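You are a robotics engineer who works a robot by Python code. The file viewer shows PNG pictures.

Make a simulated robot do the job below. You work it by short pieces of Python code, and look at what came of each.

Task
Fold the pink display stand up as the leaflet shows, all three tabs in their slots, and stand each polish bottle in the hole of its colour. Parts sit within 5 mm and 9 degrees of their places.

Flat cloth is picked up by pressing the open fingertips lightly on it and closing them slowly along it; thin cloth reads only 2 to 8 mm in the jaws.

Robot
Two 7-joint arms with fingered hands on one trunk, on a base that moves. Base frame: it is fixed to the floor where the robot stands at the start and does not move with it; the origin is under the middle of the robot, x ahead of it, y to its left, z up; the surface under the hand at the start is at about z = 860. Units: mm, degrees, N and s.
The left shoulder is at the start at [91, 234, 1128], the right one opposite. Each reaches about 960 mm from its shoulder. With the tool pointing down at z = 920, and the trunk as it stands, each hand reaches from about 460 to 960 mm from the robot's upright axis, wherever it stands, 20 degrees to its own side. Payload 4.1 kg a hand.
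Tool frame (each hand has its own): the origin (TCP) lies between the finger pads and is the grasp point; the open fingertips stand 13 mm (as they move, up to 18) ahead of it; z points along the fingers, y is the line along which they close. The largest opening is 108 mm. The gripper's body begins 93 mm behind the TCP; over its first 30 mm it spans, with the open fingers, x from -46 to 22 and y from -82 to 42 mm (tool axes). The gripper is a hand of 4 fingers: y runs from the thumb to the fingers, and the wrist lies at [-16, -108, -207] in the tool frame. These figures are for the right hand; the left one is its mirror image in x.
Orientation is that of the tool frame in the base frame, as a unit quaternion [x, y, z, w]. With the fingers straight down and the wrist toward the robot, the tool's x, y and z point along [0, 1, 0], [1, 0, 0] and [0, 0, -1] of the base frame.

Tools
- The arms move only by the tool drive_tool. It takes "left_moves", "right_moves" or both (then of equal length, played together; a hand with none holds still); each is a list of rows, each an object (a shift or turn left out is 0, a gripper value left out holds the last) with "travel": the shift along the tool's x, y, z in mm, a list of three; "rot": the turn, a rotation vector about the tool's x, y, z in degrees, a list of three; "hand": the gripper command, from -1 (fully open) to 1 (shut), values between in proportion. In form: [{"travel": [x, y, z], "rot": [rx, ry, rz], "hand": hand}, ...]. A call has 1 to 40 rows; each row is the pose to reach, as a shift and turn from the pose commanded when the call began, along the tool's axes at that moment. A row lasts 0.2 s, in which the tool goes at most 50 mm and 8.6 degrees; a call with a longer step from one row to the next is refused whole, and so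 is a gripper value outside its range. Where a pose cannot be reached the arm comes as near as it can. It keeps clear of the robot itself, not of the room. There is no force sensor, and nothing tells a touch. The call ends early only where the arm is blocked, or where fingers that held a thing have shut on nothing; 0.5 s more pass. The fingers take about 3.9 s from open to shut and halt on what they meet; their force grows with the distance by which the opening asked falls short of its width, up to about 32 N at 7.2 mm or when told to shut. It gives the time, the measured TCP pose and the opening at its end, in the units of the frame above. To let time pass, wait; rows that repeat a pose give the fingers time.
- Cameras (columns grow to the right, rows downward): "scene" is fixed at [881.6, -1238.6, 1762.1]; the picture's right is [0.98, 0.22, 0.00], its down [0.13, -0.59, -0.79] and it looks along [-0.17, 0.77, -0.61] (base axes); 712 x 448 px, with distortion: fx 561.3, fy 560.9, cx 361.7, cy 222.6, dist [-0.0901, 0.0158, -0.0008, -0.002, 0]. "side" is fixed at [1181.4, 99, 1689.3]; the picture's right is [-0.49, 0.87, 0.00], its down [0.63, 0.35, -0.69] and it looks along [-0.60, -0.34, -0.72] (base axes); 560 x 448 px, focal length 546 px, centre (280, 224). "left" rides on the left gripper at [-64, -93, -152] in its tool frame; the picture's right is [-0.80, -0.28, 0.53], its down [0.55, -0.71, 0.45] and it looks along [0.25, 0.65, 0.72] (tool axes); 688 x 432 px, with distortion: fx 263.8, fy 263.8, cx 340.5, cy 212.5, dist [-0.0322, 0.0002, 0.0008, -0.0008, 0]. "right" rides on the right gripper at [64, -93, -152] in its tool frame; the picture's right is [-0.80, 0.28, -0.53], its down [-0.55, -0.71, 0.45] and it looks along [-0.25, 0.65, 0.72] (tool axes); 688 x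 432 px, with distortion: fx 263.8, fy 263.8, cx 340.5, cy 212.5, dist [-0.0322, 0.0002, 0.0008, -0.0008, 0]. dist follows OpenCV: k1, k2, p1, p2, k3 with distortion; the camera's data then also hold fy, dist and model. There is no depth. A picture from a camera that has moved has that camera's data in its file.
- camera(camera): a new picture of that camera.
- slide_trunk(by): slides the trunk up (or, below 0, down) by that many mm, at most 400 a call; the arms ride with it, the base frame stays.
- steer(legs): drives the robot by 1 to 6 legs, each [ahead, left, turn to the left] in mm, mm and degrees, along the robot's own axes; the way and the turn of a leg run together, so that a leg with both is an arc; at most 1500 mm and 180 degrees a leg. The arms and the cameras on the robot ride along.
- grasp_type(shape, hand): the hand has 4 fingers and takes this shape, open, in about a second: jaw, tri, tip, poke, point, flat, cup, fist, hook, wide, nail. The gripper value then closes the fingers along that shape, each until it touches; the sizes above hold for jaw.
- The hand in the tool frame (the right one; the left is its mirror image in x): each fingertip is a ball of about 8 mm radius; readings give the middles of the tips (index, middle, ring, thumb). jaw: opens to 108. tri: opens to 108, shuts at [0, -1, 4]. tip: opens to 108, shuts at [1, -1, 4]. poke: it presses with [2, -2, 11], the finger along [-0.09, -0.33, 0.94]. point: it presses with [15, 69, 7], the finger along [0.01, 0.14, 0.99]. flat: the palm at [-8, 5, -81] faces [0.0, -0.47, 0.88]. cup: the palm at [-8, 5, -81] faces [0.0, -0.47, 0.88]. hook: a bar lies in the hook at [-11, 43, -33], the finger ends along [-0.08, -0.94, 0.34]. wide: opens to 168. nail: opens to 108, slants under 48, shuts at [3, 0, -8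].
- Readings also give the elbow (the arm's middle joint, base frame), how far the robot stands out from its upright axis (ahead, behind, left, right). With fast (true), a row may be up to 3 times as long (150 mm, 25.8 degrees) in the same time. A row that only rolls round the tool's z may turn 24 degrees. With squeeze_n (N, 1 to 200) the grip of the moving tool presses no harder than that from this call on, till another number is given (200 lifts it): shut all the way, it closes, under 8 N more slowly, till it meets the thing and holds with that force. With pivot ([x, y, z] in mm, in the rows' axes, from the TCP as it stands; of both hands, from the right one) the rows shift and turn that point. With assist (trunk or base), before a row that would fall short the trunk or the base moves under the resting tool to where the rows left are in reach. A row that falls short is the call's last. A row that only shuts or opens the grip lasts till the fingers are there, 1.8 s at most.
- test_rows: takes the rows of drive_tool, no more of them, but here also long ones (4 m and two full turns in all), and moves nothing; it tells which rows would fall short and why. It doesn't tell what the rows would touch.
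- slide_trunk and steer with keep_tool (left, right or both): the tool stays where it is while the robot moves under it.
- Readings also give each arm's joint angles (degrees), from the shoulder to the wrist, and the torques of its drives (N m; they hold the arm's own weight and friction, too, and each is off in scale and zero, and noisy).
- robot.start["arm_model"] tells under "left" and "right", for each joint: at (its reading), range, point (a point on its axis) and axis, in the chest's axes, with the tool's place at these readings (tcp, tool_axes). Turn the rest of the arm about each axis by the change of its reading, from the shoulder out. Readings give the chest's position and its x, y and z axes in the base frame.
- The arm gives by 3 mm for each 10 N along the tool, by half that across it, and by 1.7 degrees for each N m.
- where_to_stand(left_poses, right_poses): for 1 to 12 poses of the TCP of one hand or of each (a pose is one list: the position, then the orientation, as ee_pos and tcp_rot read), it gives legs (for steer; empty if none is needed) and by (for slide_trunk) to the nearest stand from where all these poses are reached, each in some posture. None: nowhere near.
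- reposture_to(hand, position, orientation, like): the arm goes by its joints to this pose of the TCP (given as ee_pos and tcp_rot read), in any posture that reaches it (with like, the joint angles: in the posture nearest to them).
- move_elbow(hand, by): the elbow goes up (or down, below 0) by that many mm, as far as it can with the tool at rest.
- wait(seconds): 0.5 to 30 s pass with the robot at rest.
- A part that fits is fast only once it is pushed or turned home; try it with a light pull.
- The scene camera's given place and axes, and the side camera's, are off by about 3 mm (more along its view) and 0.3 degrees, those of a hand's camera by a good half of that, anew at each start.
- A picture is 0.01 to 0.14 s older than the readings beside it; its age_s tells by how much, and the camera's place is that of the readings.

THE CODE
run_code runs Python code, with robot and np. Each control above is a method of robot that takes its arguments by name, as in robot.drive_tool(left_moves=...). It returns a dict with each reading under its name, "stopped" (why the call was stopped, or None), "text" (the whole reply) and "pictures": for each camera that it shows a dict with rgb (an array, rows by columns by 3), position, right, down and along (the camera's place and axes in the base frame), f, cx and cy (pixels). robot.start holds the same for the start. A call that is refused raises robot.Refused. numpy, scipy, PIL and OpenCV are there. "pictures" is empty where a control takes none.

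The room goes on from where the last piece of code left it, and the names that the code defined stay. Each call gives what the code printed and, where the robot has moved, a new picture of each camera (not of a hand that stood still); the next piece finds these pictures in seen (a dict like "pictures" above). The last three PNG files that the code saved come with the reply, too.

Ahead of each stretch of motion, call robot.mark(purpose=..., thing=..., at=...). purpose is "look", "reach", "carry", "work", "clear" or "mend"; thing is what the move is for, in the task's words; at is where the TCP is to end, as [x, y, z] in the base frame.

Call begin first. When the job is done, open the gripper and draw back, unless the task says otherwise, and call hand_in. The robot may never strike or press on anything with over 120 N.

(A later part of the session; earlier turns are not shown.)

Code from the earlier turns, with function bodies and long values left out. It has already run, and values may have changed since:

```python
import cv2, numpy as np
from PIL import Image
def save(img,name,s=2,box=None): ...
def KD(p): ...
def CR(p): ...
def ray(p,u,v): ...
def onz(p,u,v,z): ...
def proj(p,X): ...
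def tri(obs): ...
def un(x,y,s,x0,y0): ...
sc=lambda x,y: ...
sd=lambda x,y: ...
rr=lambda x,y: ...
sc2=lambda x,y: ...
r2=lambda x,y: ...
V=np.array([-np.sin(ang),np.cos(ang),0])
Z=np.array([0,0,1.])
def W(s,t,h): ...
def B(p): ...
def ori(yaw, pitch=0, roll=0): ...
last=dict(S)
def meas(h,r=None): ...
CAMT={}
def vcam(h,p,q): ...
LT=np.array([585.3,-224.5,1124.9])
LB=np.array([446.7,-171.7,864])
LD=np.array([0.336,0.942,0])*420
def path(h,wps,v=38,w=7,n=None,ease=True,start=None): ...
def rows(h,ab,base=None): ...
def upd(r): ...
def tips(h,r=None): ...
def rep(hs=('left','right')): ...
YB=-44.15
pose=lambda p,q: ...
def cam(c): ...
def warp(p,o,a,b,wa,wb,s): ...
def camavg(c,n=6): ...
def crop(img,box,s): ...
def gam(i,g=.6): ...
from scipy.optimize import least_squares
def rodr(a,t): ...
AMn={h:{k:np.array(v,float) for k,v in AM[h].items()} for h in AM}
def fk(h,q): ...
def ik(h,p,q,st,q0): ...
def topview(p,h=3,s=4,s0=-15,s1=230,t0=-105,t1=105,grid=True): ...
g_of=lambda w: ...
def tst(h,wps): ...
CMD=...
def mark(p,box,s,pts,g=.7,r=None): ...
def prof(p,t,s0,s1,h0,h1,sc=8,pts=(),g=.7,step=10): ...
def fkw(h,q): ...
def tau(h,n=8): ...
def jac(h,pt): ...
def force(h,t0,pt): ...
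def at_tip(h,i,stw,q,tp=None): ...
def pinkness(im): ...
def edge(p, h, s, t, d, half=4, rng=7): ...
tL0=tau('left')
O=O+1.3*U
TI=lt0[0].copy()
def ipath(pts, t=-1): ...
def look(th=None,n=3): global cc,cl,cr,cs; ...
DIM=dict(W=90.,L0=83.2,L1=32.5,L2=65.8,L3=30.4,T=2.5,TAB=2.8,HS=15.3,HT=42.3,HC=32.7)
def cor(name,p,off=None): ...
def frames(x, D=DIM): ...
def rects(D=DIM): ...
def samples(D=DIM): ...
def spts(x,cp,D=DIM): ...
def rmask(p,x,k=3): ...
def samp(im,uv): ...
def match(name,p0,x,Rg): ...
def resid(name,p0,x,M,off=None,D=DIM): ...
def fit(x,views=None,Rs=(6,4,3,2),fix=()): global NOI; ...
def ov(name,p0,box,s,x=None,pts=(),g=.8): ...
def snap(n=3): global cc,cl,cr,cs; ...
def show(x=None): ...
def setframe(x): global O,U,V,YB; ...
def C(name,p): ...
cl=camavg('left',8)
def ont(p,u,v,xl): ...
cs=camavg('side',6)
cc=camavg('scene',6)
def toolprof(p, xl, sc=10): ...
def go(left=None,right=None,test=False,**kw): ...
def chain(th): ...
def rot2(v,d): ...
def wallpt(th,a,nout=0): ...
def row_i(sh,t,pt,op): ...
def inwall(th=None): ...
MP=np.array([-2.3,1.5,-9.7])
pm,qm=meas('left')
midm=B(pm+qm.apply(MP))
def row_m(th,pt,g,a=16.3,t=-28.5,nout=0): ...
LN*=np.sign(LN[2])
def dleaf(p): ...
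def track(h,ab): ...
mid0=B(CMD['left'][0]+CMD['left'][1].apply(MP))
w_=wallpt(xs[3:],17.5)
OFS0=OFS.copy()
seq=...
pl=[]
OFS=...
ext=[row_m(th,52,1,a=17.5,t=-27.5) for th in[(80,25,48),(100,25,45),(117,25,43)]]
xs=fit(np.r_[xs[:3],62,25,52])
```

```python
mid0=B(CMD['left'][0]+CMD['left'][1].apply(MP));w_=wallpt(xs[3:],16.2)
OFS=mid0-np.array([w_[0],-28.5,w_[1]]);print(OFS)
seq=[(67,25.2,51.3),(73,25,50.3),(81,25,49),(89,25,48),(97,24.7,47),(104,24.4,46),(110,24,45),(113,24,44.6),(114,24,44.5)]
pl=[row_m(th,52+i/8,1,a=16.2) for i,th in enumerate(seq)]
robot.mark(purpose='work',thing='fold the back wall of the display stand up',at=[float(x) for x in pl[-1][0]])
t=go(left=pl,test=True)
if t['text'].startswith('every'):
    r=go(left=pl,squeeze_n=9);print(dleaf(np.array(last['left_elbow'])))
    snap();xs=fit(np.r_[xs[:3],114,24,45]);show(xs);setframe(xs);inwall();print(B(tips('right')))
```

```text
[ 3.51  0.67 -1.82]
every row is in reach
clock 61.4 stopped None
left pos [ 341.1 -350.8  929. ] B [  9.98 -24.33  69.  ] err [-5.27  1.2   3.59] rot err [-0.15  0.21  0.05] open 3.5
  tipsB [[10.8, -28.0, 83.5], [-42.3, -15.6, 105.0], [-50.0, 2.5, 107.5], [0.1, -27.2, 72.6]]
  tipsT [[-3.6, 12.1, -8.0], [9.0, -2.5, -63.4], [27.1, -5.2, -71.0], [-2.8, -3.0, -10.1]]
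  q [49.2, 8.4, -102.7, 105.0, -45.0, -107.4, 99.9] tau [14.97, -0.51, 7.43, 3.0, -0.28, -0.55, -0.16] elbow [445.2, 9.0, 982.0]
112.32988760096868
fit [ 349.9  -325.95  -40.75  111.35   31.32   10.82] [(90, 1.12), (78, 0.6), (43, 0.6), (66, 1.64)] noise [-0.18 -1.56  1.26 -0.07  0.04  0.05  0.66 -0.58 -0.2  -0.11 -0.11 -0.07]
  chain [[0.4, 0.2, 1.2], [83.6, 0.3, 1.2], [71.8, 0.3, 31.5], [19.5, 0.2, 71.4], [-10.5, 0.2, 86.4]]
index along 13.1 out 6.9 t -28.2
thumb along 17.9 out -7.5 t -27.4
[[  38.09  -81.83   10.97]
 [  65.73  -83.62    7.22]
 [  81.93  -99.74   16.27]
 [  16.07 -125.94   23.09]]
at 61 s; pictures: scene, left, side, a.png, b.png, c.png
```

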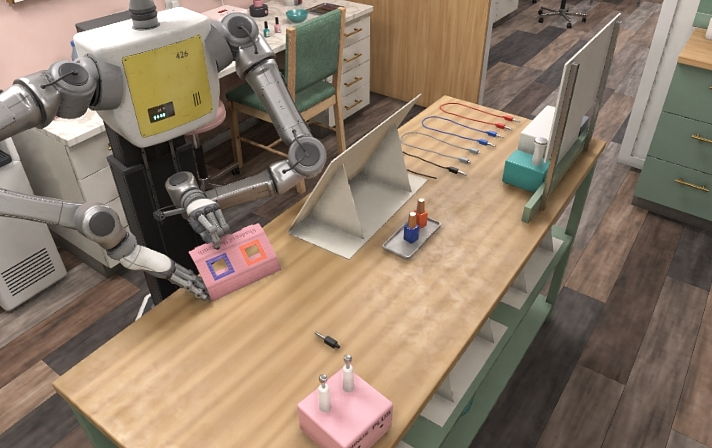

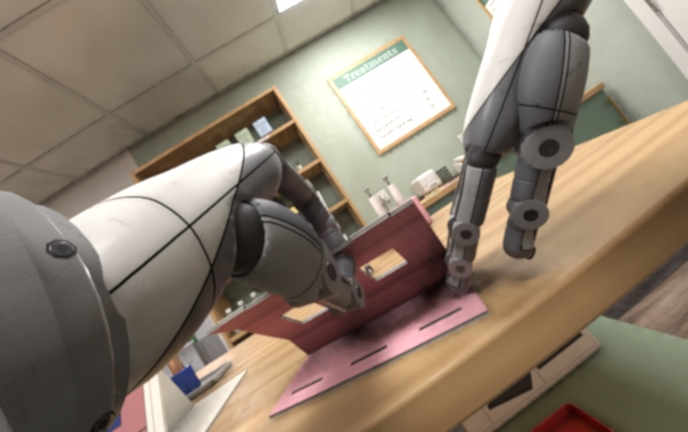

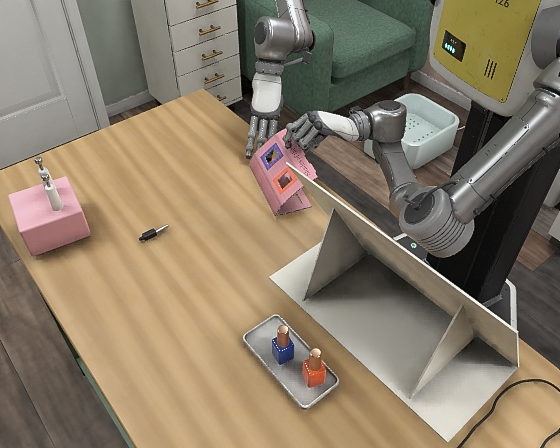

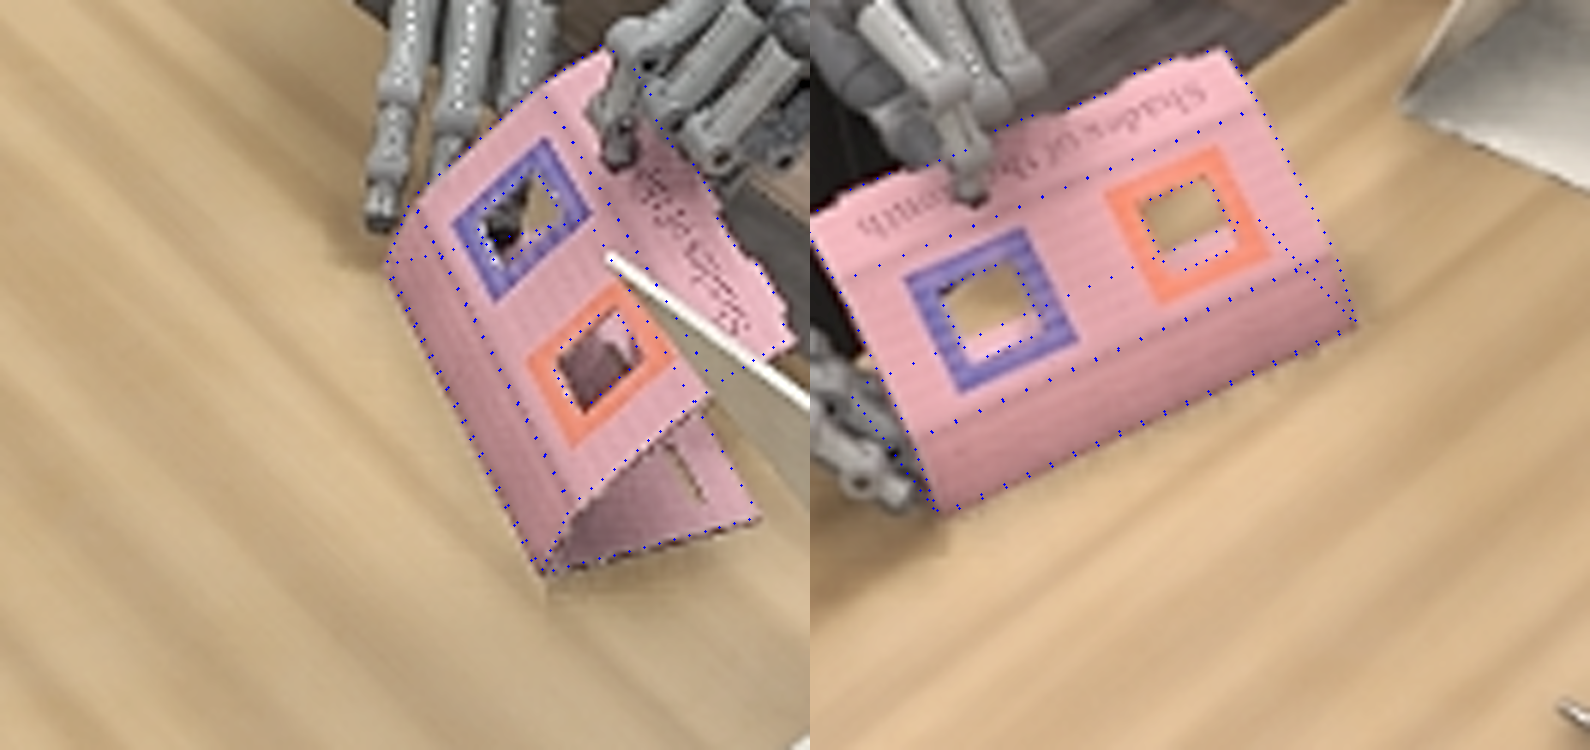

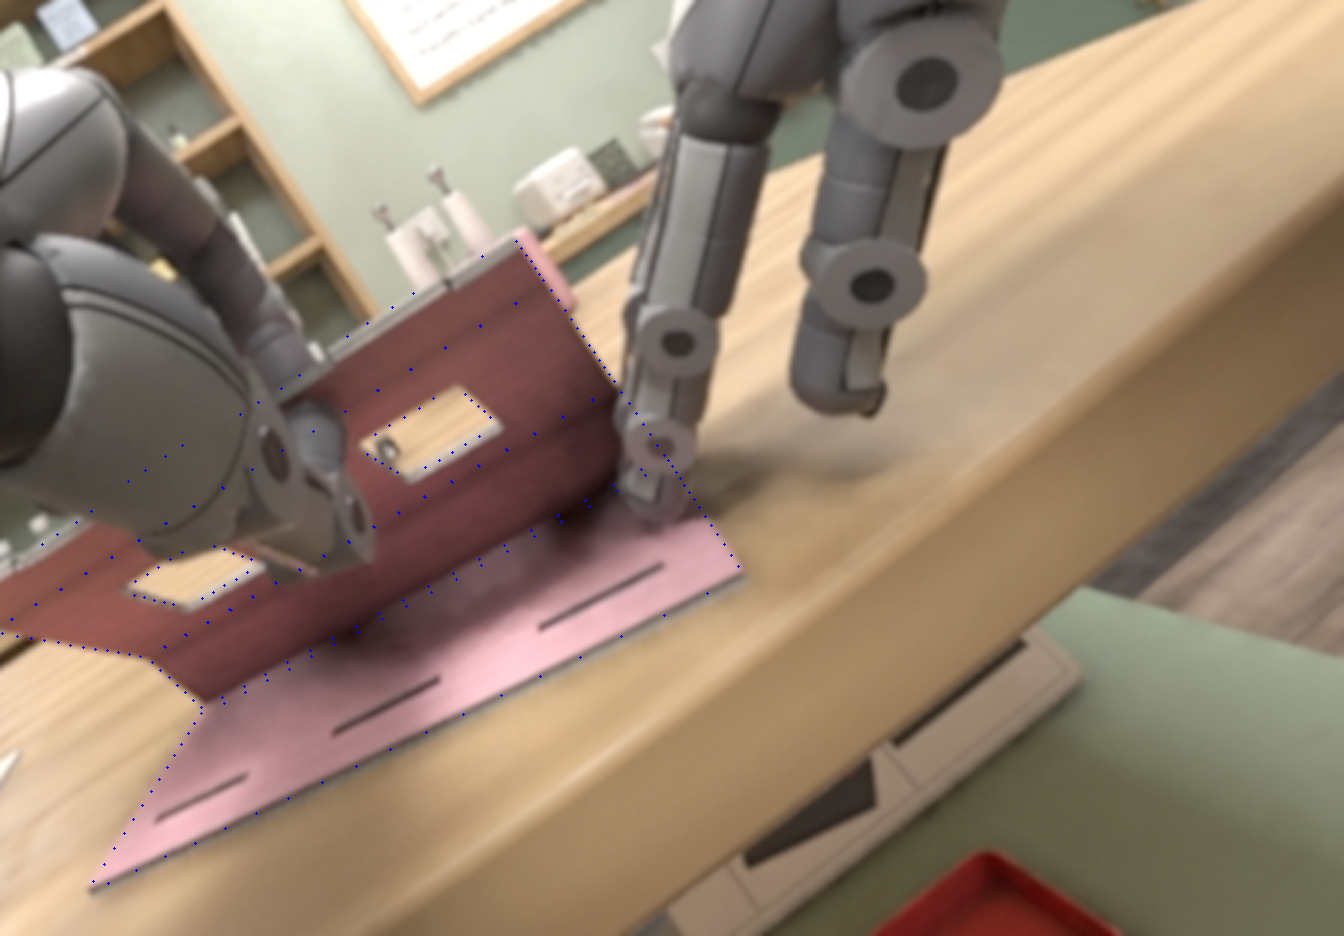

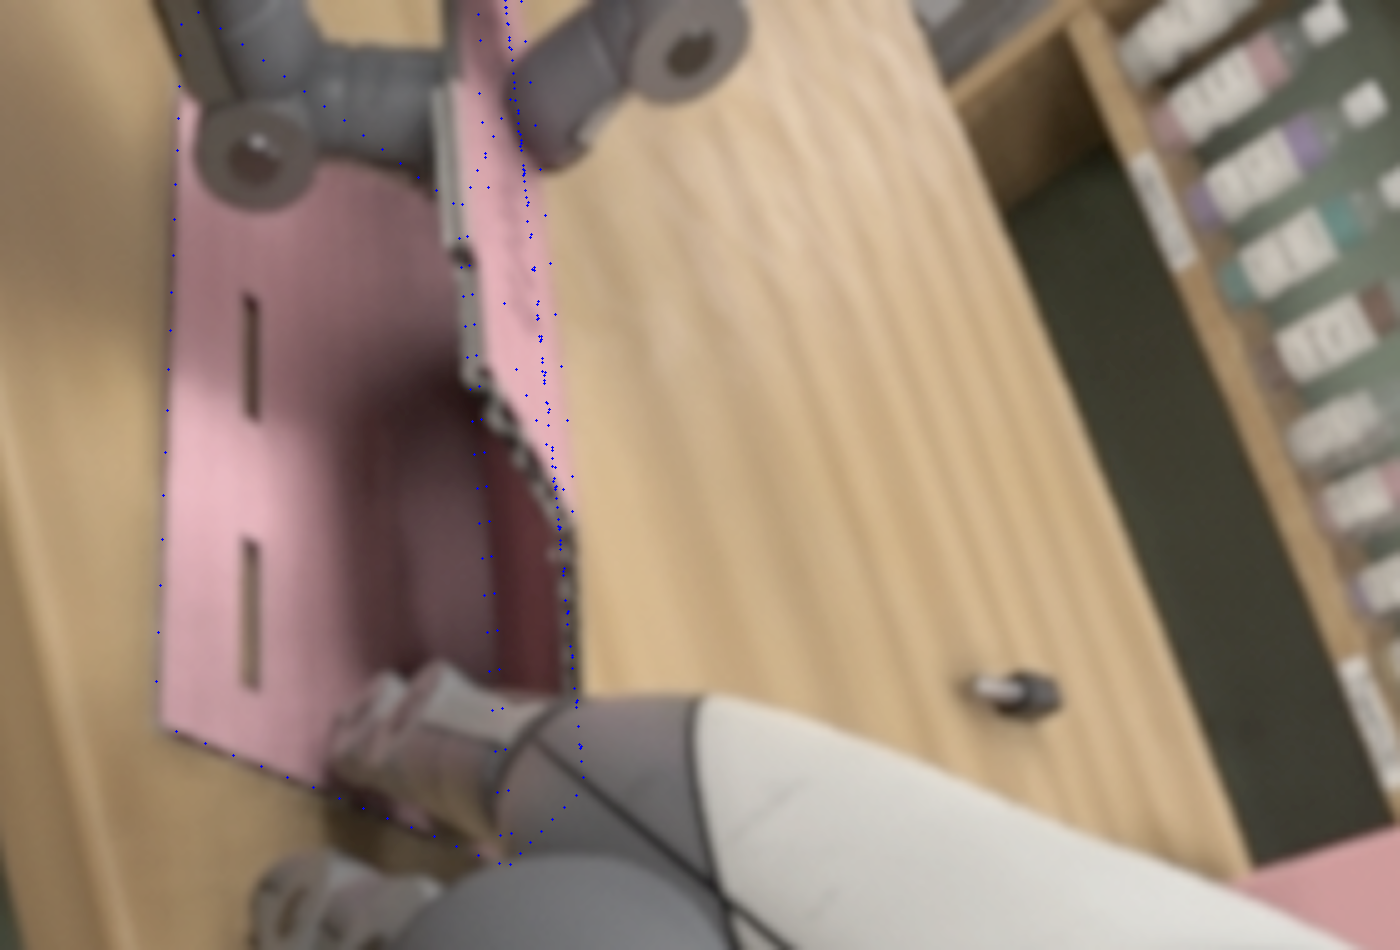

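```python
DIM['HO']=0.
def frames(x,D=DIM):
    a=np.radians(x[2]);u=np.array([np.cos(a),np.sin(a),0]);v=np.array([-np.sin(a),np.cos(a),0])
    p=np.array([x[0],x[1],860+D['T']/2+D['HO']]);o=[];f=0
    for i in range(4):
        if i:f+=np.radians(x[2+i])
        d=u*np.cos(f)+Z*np.sin(f);n=-u*np.sin(f)+Z*np.cos(f);o.append((p-n*D['HO'],d,v,n));p=p+d*D['L%d'%i]
    return o
for ho in(-1.25,0,1.25,2):
    DIM['HO']=ho;print(ho);x_=fit(xs,Rs=(3,2,1.5))
```

```text
-1.25
fit [ 349.9  -325.97  -40.73  111.23   31.24   10.82] [(78, 0.5), (75, 0.5), (48, 1.11), (59, 1.78)] noise [-0.03 -0.06  0.02 -0.18  0.08 -0.07 -0.01 -0.02  0.02 -0.02  0.03  0.03]
  chain [[0.0, -0.0, 1.2], [82.1, 0.0, -0.5], [70.7, 0.0, 29.3], [18.7, -0.0, 69.3], [-11.2, -0.0, 84.3]]
0
fit [ 349.86 -325.97  -40.79  111.1    31.77   10.32] [(80, 0.46), (78, 0.57), (42, 0.55), (66, 1.58)] noise [-0.15 -1.56  1.21 -0.07  0.04  0.05  0.62 -0.58 -0.17 -0.1  -0.1  -0.07]
  chain [[-0.0, -0.0, 1.2], [83.2, -0.1, 1.2], [71.5, -0.1, 31.6], [19.0, -0.1, 71.3], [-10.9, -0.0, 86.4]]
1.25
fit [ 349.85 -325.95  -40.78  114.69   28.66   16.25] [(78, 0.63), (76, 0.59), (52, 0.43), (64, 1.4)] noise [-0.12 -1.6   1.2  -0.08  0.03  0.04  0.59 -0.57 -0.19 -0.11 -0.11 -0.07]
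  chain [[-0.0, -0.0, 1.2], [84.3, -0.1, 3.0], [70.3, -0.1, 33.0], [17.2, -0.0, 72.5], [-14.2, -0.0, 84.2]]
2
fit [ 349.83 -326.04  -40.77  118.2    24.71   21.43] [(79, 0.72), (73, 0.58), (37, 0.41), (66, 1.38)] noise [-0.14 -1.69  1.25 -0.06  0.03  0.07  0.61 -0.58 -0.1  -0.1  -0.1  -0.07]
  chain [[0.0, -0.1, 1.2], [85.0, -0.2, 4.2], [69.1, -0.1, 33.5], [15.9, -0.1, 73.5], [-16.3, -0.1, 82.5]]
at 61 s; pictures: none, as the robot has not moved
```

```python
snap(5)
Image.fromarray(gam(crop(cs['rgb'],(240,120,325,220),11),.8)).save('a.png')
Image.fromarray(gam(crop(cc['rgb'],(180,215,290,305),11),.8)).save('b.png')
Image.fromarray(gam(crop(cl['rgb'],(200,180,500,425),4),.55)).save('c.png')
```

```text
at 61 s; pictures: a.png, b.png, c.png
```

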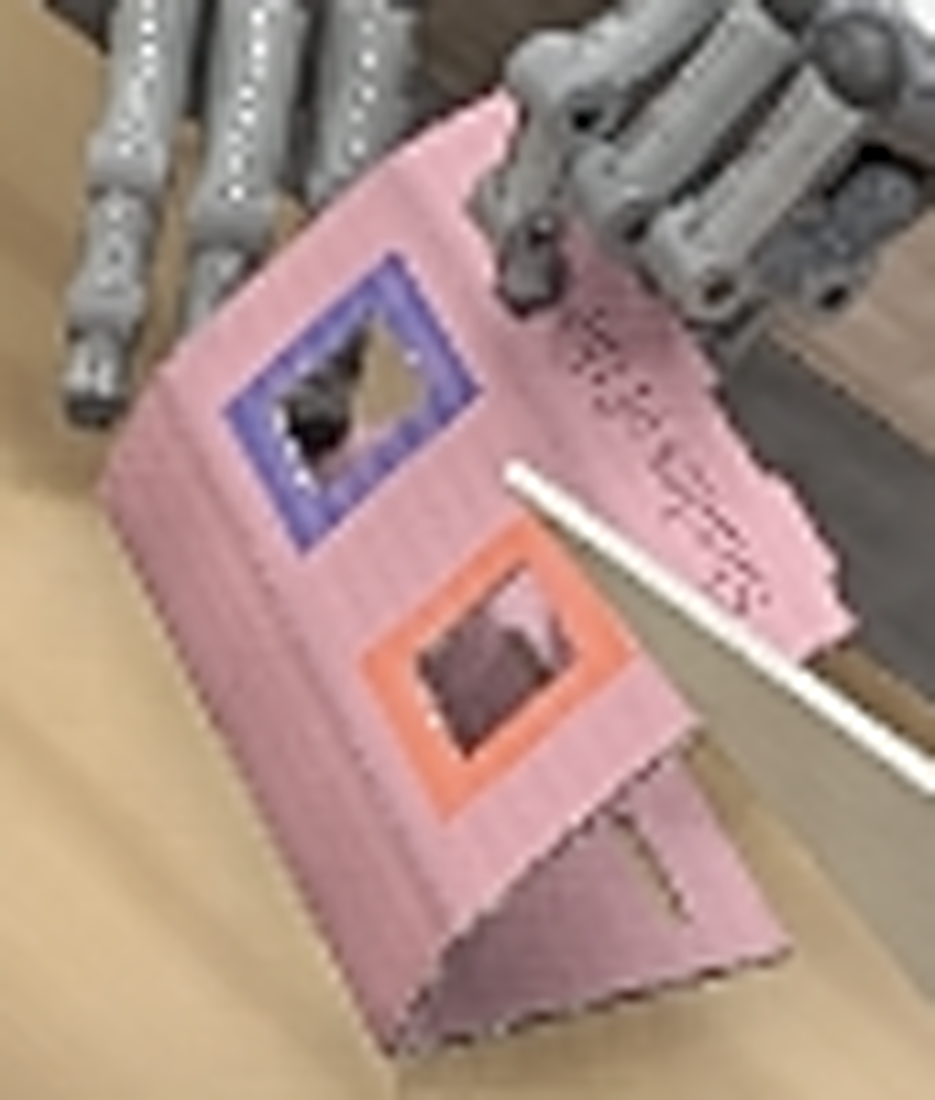

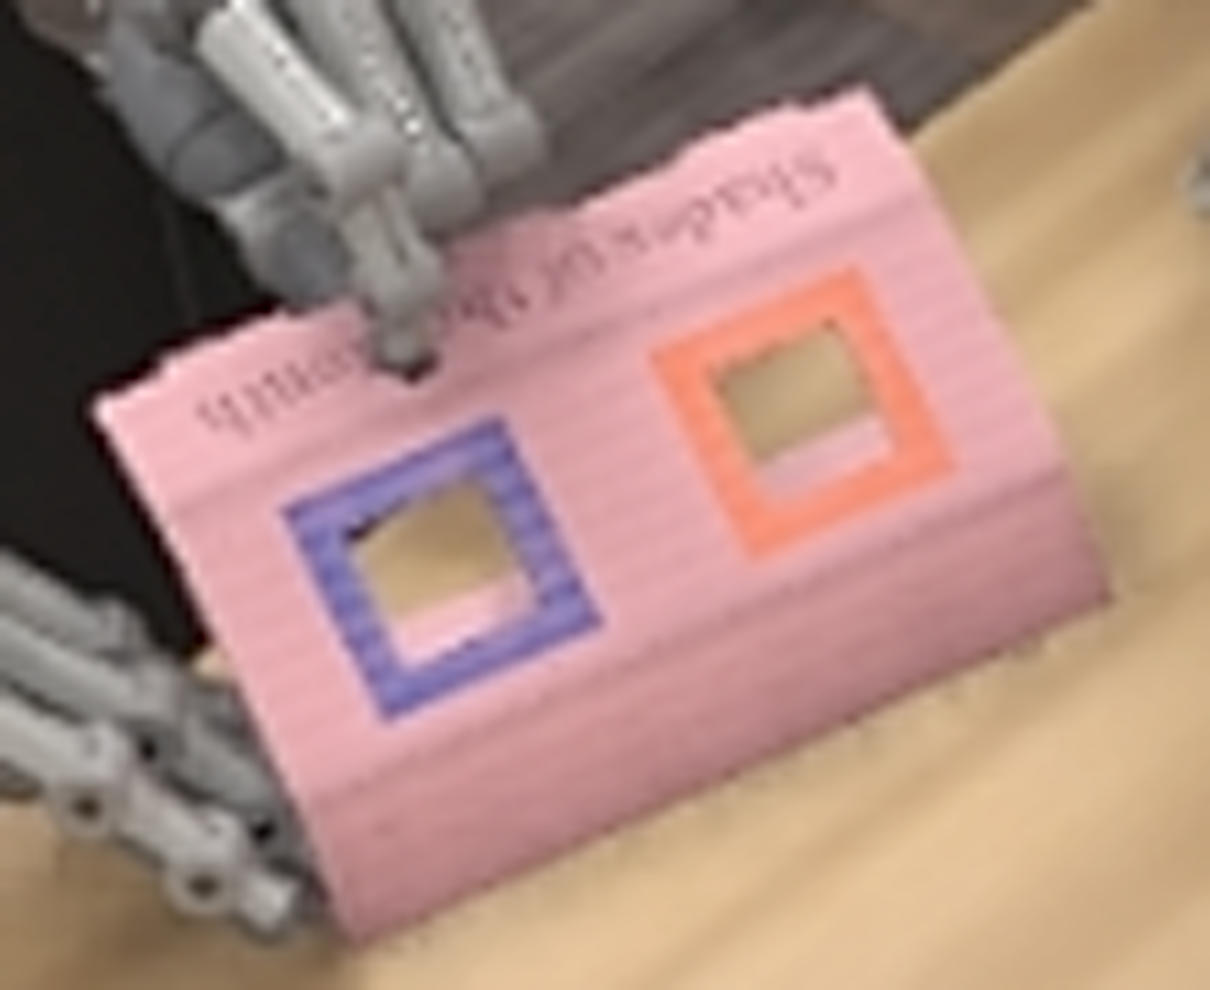

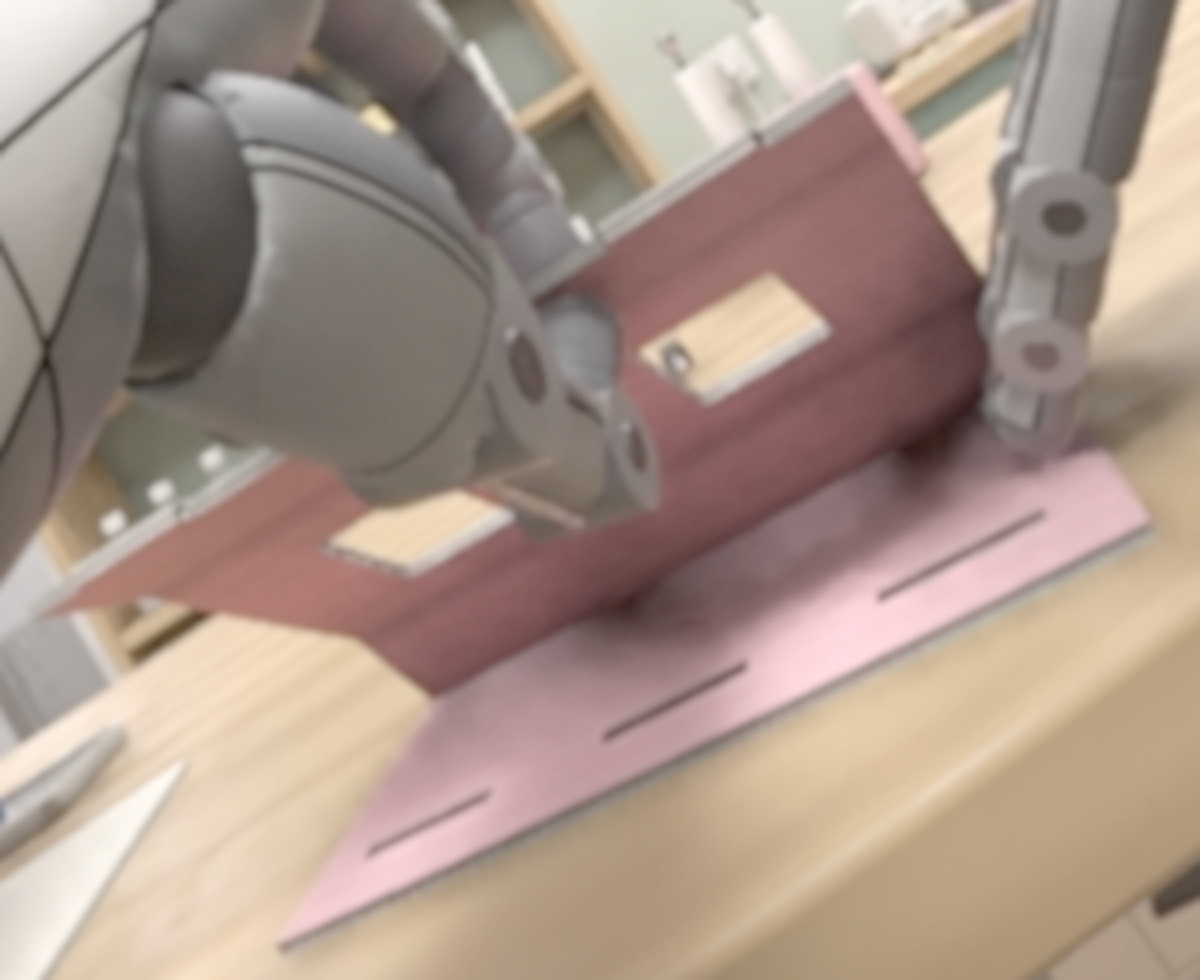

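```python
Sd=lambda x,y:(cor('side',cs),)+un(x,y,11,240,120)
Sc=lambda x,y:(cor('scene',cc),)+un(x,y,11,180,215)
Lf=lambda x,y:(cor('left',cl),)+un(x,y,4,200,180)
def ontp(o_,t):
    o,d=ray(*o_);return B(o+d*((O+V*t-o)@V)/(d@V))
for nm,o in dict(b1=[Sd(220,412),Sc(385,725)],b2=[Sd(396,247),Sc(280,512)],b3=[Sd(485,387),Sc(500,415)],b4=[Sd(303,557),Sc(606,623)],r1=[Sd(360,665),Sc(754,563)],r4=[Sd(448,823),Sc(961,467)],
   c2L=[Sd(452,935),Sc(1066,466)],c2R=[Sd(158,378),Sc(313,805)],c3R=[Sd(385,160),Sc(160,507)],eL=[Sd(857,627),Sc(862,85)],eR=[Sd(508,86),Sc(90,402)],c1L=[Sd(388,1052),Sc(1114,598)],c1R=[Sd(100,487),Sc(360,948)]).items():
    x_,e=tri(o);print(nm,B(x_),e)
for nm,uv in dict(base=(278,943),c1=(436,697),c2=(358,638),c3=(150,597),e=(36,617)).items():print(nm,ontp(Lf(*uv),90))
for nm,uv in dict(base=(1150,520),c3=(893,135),e=(852,88)).items():print(nm,ontp(Lf(*uv),-90))
```

```text
b1 [ 64.34 -66.15  35.84] [0.12 0.12]
b2 [ 25.61 -66.68  67.18] [0.48 0.48]
b3 [ 24.82 -16.77  67.99] [0.82 0.82]
b4 [ 63.69 -15.8   36.65] [0.08 0.08]
r1 [63.74 18.24 35.73] [0.41 0.41]
r4 [63.39 68.05 36.67] [0.44 0.44]
c2L [70.08 89.87 29.7 ] [0.33 0.33]
c2R [ 71.54 -86.61  30.84] [0.29 0.29]
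c3R [ 19.52 -88.15  73.96] [0.94 0.94]
eL [-10.42  90.22  83.48] [0.3 0.3]
eR [ -8.04 -89.94  84.25] [0.74 0.74]
c1L [83.9  90.22  2.1 ] [0.57 0.57]
c1R [ 85.45 -88.3    3.02] [1.13 1.13]
base [-0.13 90.    1.31]
c1 [83.09 90.    1.11]
c2 [68.64 90.   28.32]
c3 [17.49 90.   69.5 ]
e [-8.83 90.   79.86]
base [-41.57 -90.    21.61]
c3 [-1431.25   -90.     194.14]
e [-91.11 -90.    82.32]
at 61 s; pictures: none, as the robot has not moved
```

```python
DIM.update(HO=.3,L1=32.,L0=83.4,L2=66.,L3=30.2);LS=(32.,66.,33.2)
xs[3:]=[115.5,25.5,17.5]
pm,qm=meas('left');print(B(pm+qm.apply(MP)),wallpt(xs[3:],15));inwall()
mid0=B(CMD['left'][0]+CMD['left'][1].apply(MP));w_=wallpt(xs[3:],15);OFS=mid0-np.array([w_[0],-28.5,w_[1]]);print(OFS)
TN=np.array([0.926,-0.378,0])
for pe in(85,100,110):
    ab=[]
    for f in np.linspace(0,1,9)[1:]:
        pt=53+(pe-53)*f;t1=115.5-17*f;t2=25.5-11*f;ab.append(row_m((t1,t2,pt+105-40*f-t1-t2),pt,1,a=15))
    print(pe);t=go(left=ab,test=True)
    p,q,g=ab[-1];wr_=p+q.apply([16,-108,-207]);print('wrist',wr_,wr_@TN-405,'cam',p+q.apply(CAMT['left'][0]),(p+q.apply(CAMT['left'][0]))@TN-405,'thumb base',B(p+q.apply([0,-82,-100])))
track('left',ab)
```

```text
[  2.7  -26.91  76.01] [ 4.18 77.17]
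index along 11.5 out 8.2 t -28.2
thumb along 17.5 out -5.8 t -27.4
[ 3.8   0.42 -4.72]
85
every row is in reach
wrist [ 220.34 -227.22  864.54] -115.07857115973457 cam [ 211.47 -325.69  875.23] -86.07379339972857 thumb base [-53.74 -25.78  21.12]
100
every row is in reach
wrist [ 242.54 -246.35  810.71] -87.28862679119288 cam [ 230.09 -341.73  835.93] -62.76580203813813 thumb base [-32.43 -25.78  -5.1 ]
110
every row is in reach
wrist [ 262.91 -263.9   779.86] -61.79561590547917 cam [ 246.53 -355.9   813.86] -42.18594759866238 thumb base [-14.75 -25.78 -19.11]
[  50.    8. -105.  100.  -50. -107.  104.] [445.   4. 985.] leaf: elbow 113 fore 113 cam 306
[  51.    7. -107.   95.  -55. -108.  106.] [443.  -1. 987.] leaf: elbow 113 fore 113 cam 300
[  52.    6. -109.   90.  -60. -110.  109.] [441.  -8. 989.] leaf: elbow 115 fore 115 cam 294
[  52.    5. -110.   84.  -64. -111.  112.] [437. -15. 991.] leaf: elbow 116 fore 116 cam 289
[  53.    4. -112.   78.  -67. -113.  115.] [432. -22. 992.] leaf: elbow 119 fore 119 cam 284
[  53.    2. -112.   71.  -71. -115.  118.] [425. -29. 991.] leaf: elbow 122 fore 122 cam 280
[  51.    1. -110.   63.  -78. -115.  121.] [414. -30. 983.] leaf: elbow 127 fore 123 cam 278
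[  49.   -1. -107.   55.  -85. -115.  125.] [400. -31. 974.] leaf: elbow 133 fore 117 cam 277
at 61 s; pictures: scene, side
```

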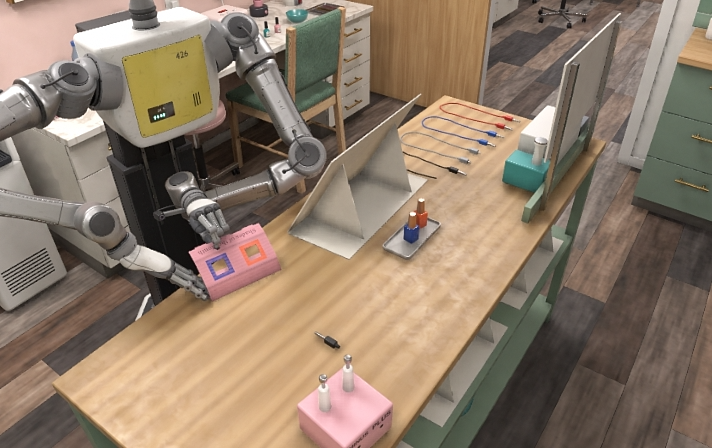

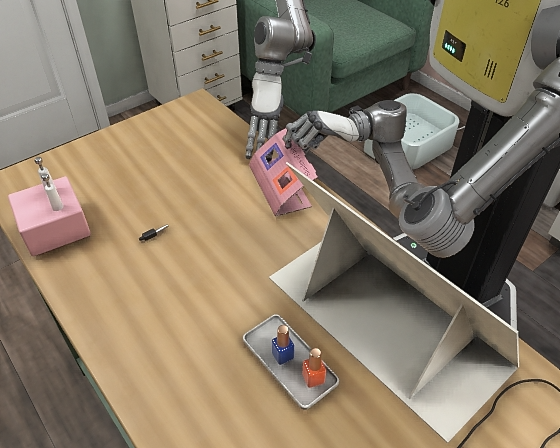

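```python
def seg(th0,th1,p0,p1,fs,a=15):
    return [row_m(np.array(th0)+(np.array(th1)-th0)*f,p0+(p1-p0)*f,1,a=a) for f in fs]
pl=seg(xs[3:],(100,13,36),53,66,[.1,.3,.55,.78,.93,1])
robot.mark(purpose='work',thing='fold the front wall of the display stand',at=[float(x) for x in pl[-1][0]])
r=go(left=pl,squeeze_n=30);print(dleaf(np.array(last['left_elbow'])))
snap();xs=fit(np.r_[xs[:3],100,13,35]);show(xs);setframe(xs);inwall();print(B(tips('right')))
```

```text
clock 63.0 stopped None
left pos [ 368.9 -375.1  953.5] B [ 46.48 -24.84  93.5 ] err [-4.58  0.94  2.3 ] rot err [0.26 0.37 0.09] open 1.1
  tipsB [[44.4, -28.7, 106.7], [-12.4, -16.2, 117.3], [-20.5, 1.8, 118.0], [36.3, -27.6, 95.1]]
  tipsT [[-3.8, 11.2, -7.4], [9.0, -2.5, -63.4], [27.1, -5.2, -71.0], [-2.7, -2.7, -10.0]]
  q [44.9, 8.9, -96.2, 95.9, -60.2, -98.1, 99.4] tau [17.42, -2.12, 8.62, 5.63, -1.92, -0.75, -0.14] elbow [438.1, 28.5, 963.1]
114.50155113264952
fit [ 349.59 -326.45  -40.51   96.78   16.24   36.81] [(82, 0.42), (72, 0.51), (68, 0.73), (33, 1.04)] noise [-0.39 -1.8  -0.18 -0.13  0.04 -0.09  0.8  -0.47  0.38 -0.06 -0.13 -0.06]
  chain [[0.1, -0.6, 1.2], [83.8, -0.2, 1.6], [80.0, -0.3, 33.4], [54.1, -0.4, 94.3], [25.4, -0.5, 111.0]]
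index along 14.7 out 6.4 t -28.3
thumb along 15.9 out -7.6 t -27.2
[[  37.65  -81.47   11.06]
 [  63.28  -82.88    7.97]
 [  81.46  -99.45   16.35]
 [  15.56 -125.55   23.19]]
at 63 s; pictures: scene, left, side, a.png, b.png, c.png
```

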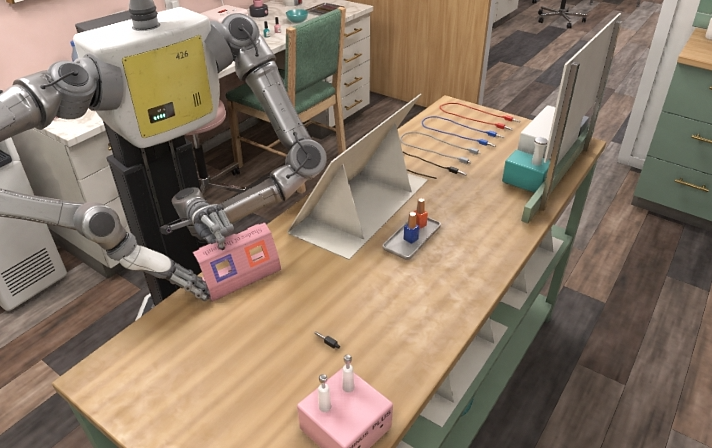

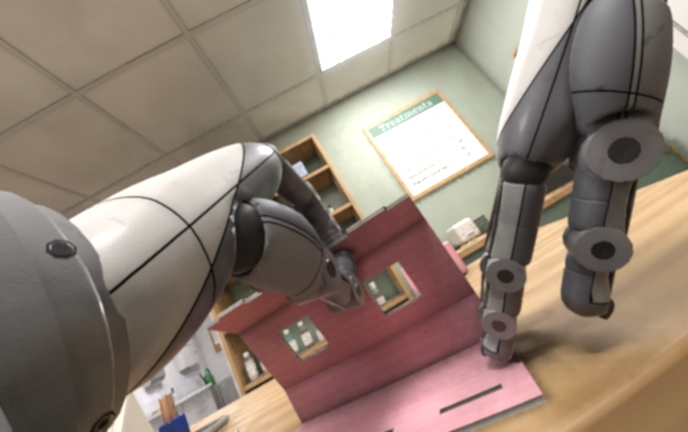

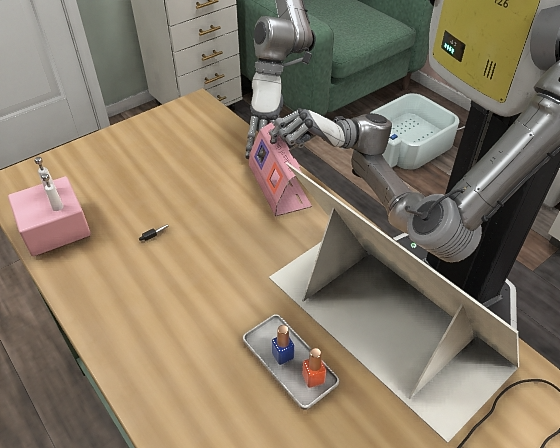

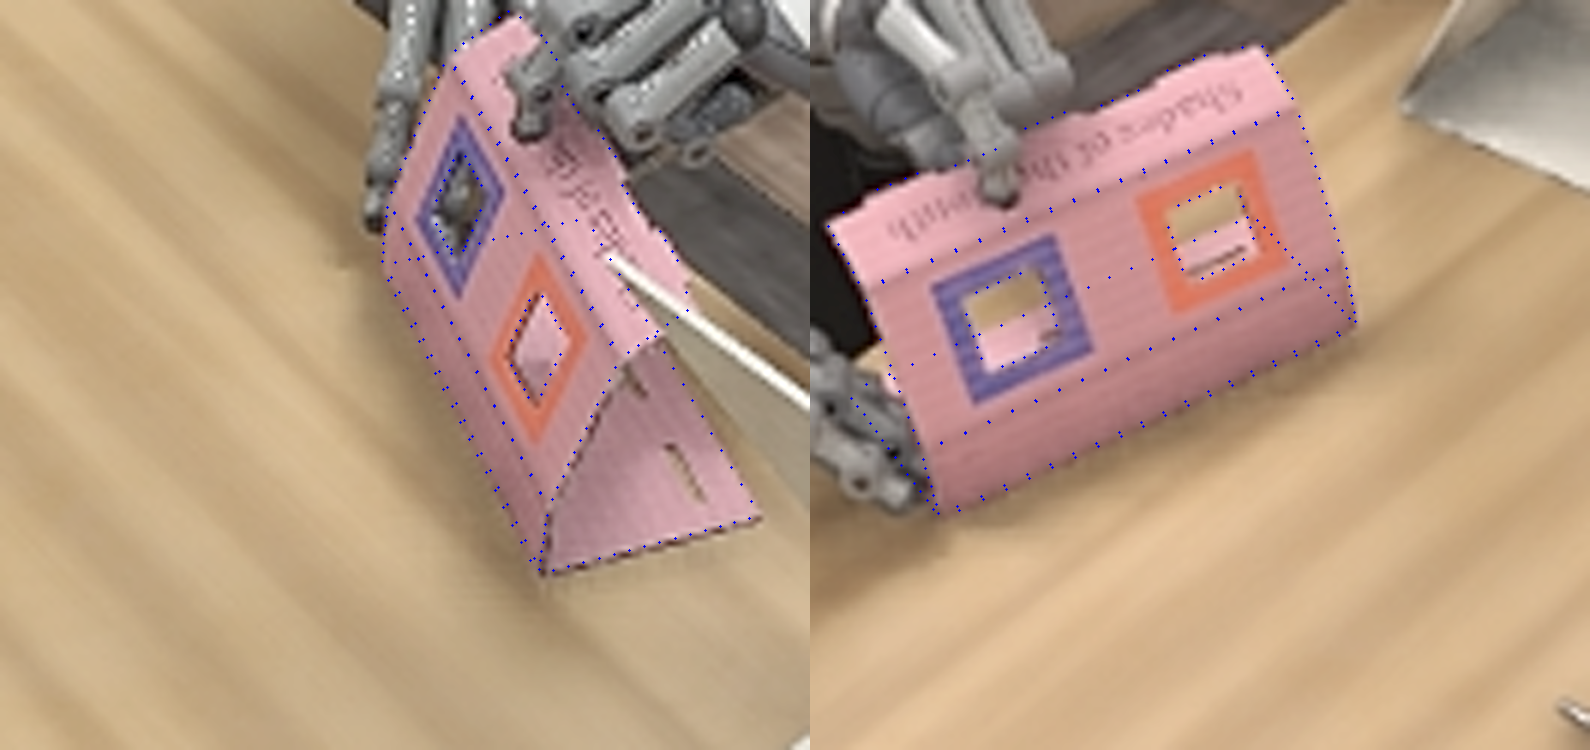

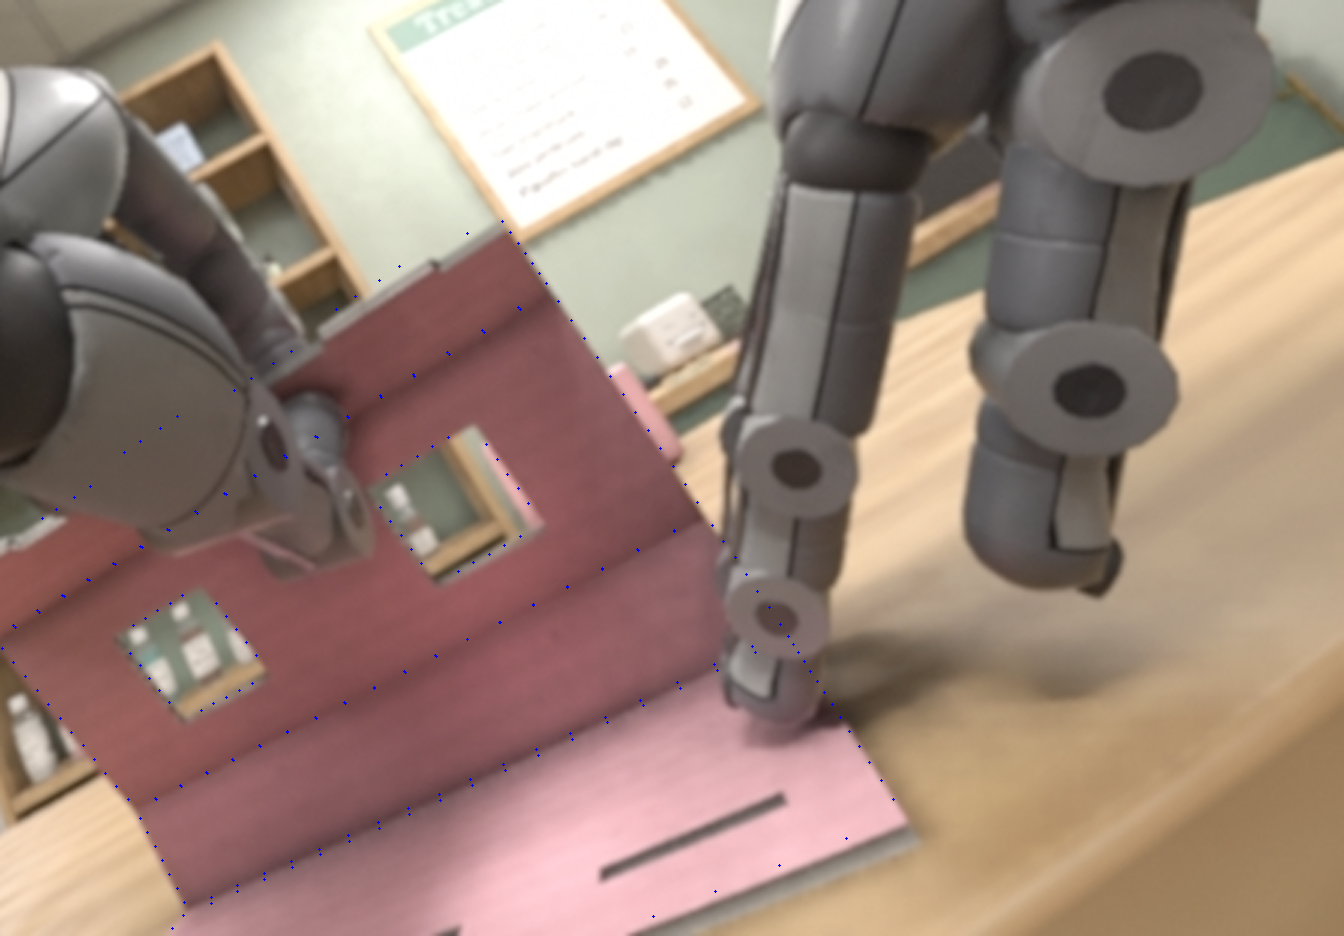

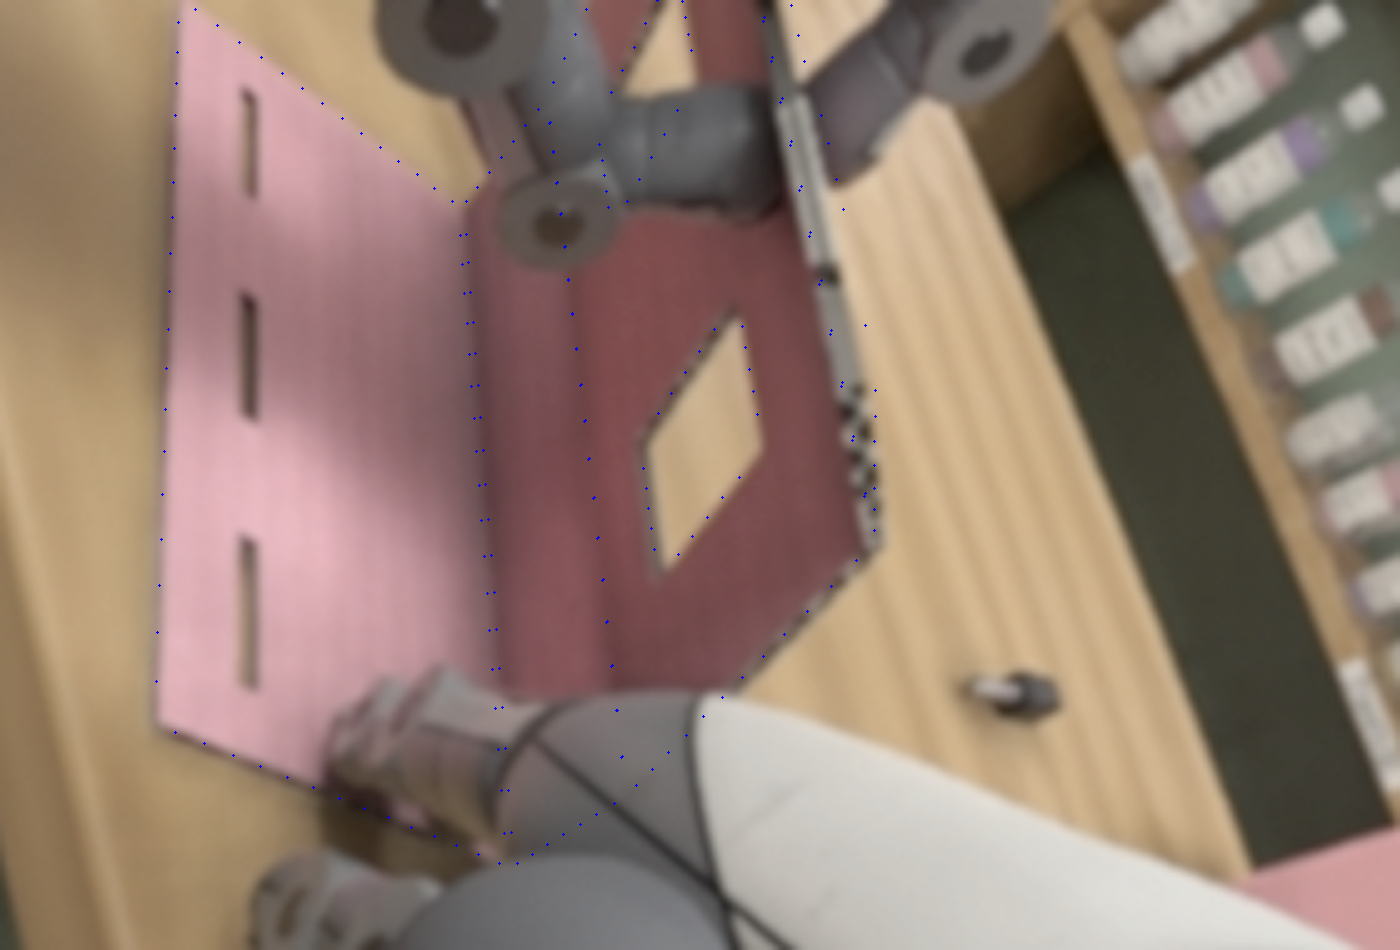

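```python
mid0=B(CMD['left'][0]+CMD['left'][1].apply(MP));w_=wallpt(xs[3:],15.3);OFS=mid0-np.array([w_[0],-28.5,w_[1]]);print(OFS)
pl=seg(xs[3:],(83,4,59),66,82,[.1,.3,.55,.78,.93,1],a=15.3)
track('left',pl[-1:]);t=go(left=pl,test=True)
if t['text'].startswith('every'):
    robot.mark(purpose='work',thing='fold the front wall of the display stand',at=[float(x) for x in pl[-1][0]])
    r=go(left=pl);print(dleaf(np.array(last['left_elbow'])))
    snap();xs=fit(np.r_[xs[:3],83,4,59]);show(xs);setframe(xs);inwall();print(B(tips('right')))
```

```text
[ 2.21  0.83 -4.94]
[ 49.   7. -99.  80. -69. -99. 112.] [441.   1. 981.] leaf: elbow 113 fore 113 cam 276
every row is in reach
clock 64.9 stopped stopped in row 6 (left hand): the arm was blocked; the commanded pose is now the measured one
left pos [ 388.5 -398.7  962.3] B [ 76.51 -29.65 102.3 ] err [-12.96  -4.29   2.6 ] rot err [ 1.13 -0.41 -0.23] open 1.2
  tipsB [[71.0, -33.4, 114.6], [13.6, -20.2, 109.8], [5.8, -2.1, 108.3], [66.2, -32.3, 101.2]]
  tipsT [[-3.8, 11.2, -7.4], [9.0, -2.5, -63.4], [27.1, -5.2, -71.0], [-2.7, -2.7, -10.0]]
  q [47.4, 7.2, -97.2, 81.4, -70.4, -97.5, 110.9] tau [25.03, 5.25, 9.72, -2.93, -0.49, 0.21, -0.17] elbow [436.8, 7.6, 973.3]
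!! ['stopped in row 6 (left hand): the arm was blocked; the commanded pose is now the measured one']
114.49885296196418
fit [ 355.95 -324.07  -46.67   79.64   16.37   56.01] [(67, 1.65), (88, 1.39), (59, 1.08), (34, 1.02)] noise [-0.07 -0.23 -0.44  0.01  0.05  0.01 -0.95  0.21  0.2   0.05  0.72  0.23]
  chain [[3.3, 5.9, 1.2], [86.5, -3.0, 1.5], [92.2, -3.6, 33.1], [85.2, -2.9, 98.9], [56.0, 0.3, 114.5]]
index along 16.9 out 9.3 t -31.8
thumb along 14.9 out -4.7 t -31.3
[[  39.92  -81.12   17.96]
 [  62.3   -87.99    7.97]
 [  85.42  -94.08   23.7 ]
 [  22.86 -127.75   28.54]]
at 65 s; pictures: scene, right, left, side, a.png, b.png, c.png
```

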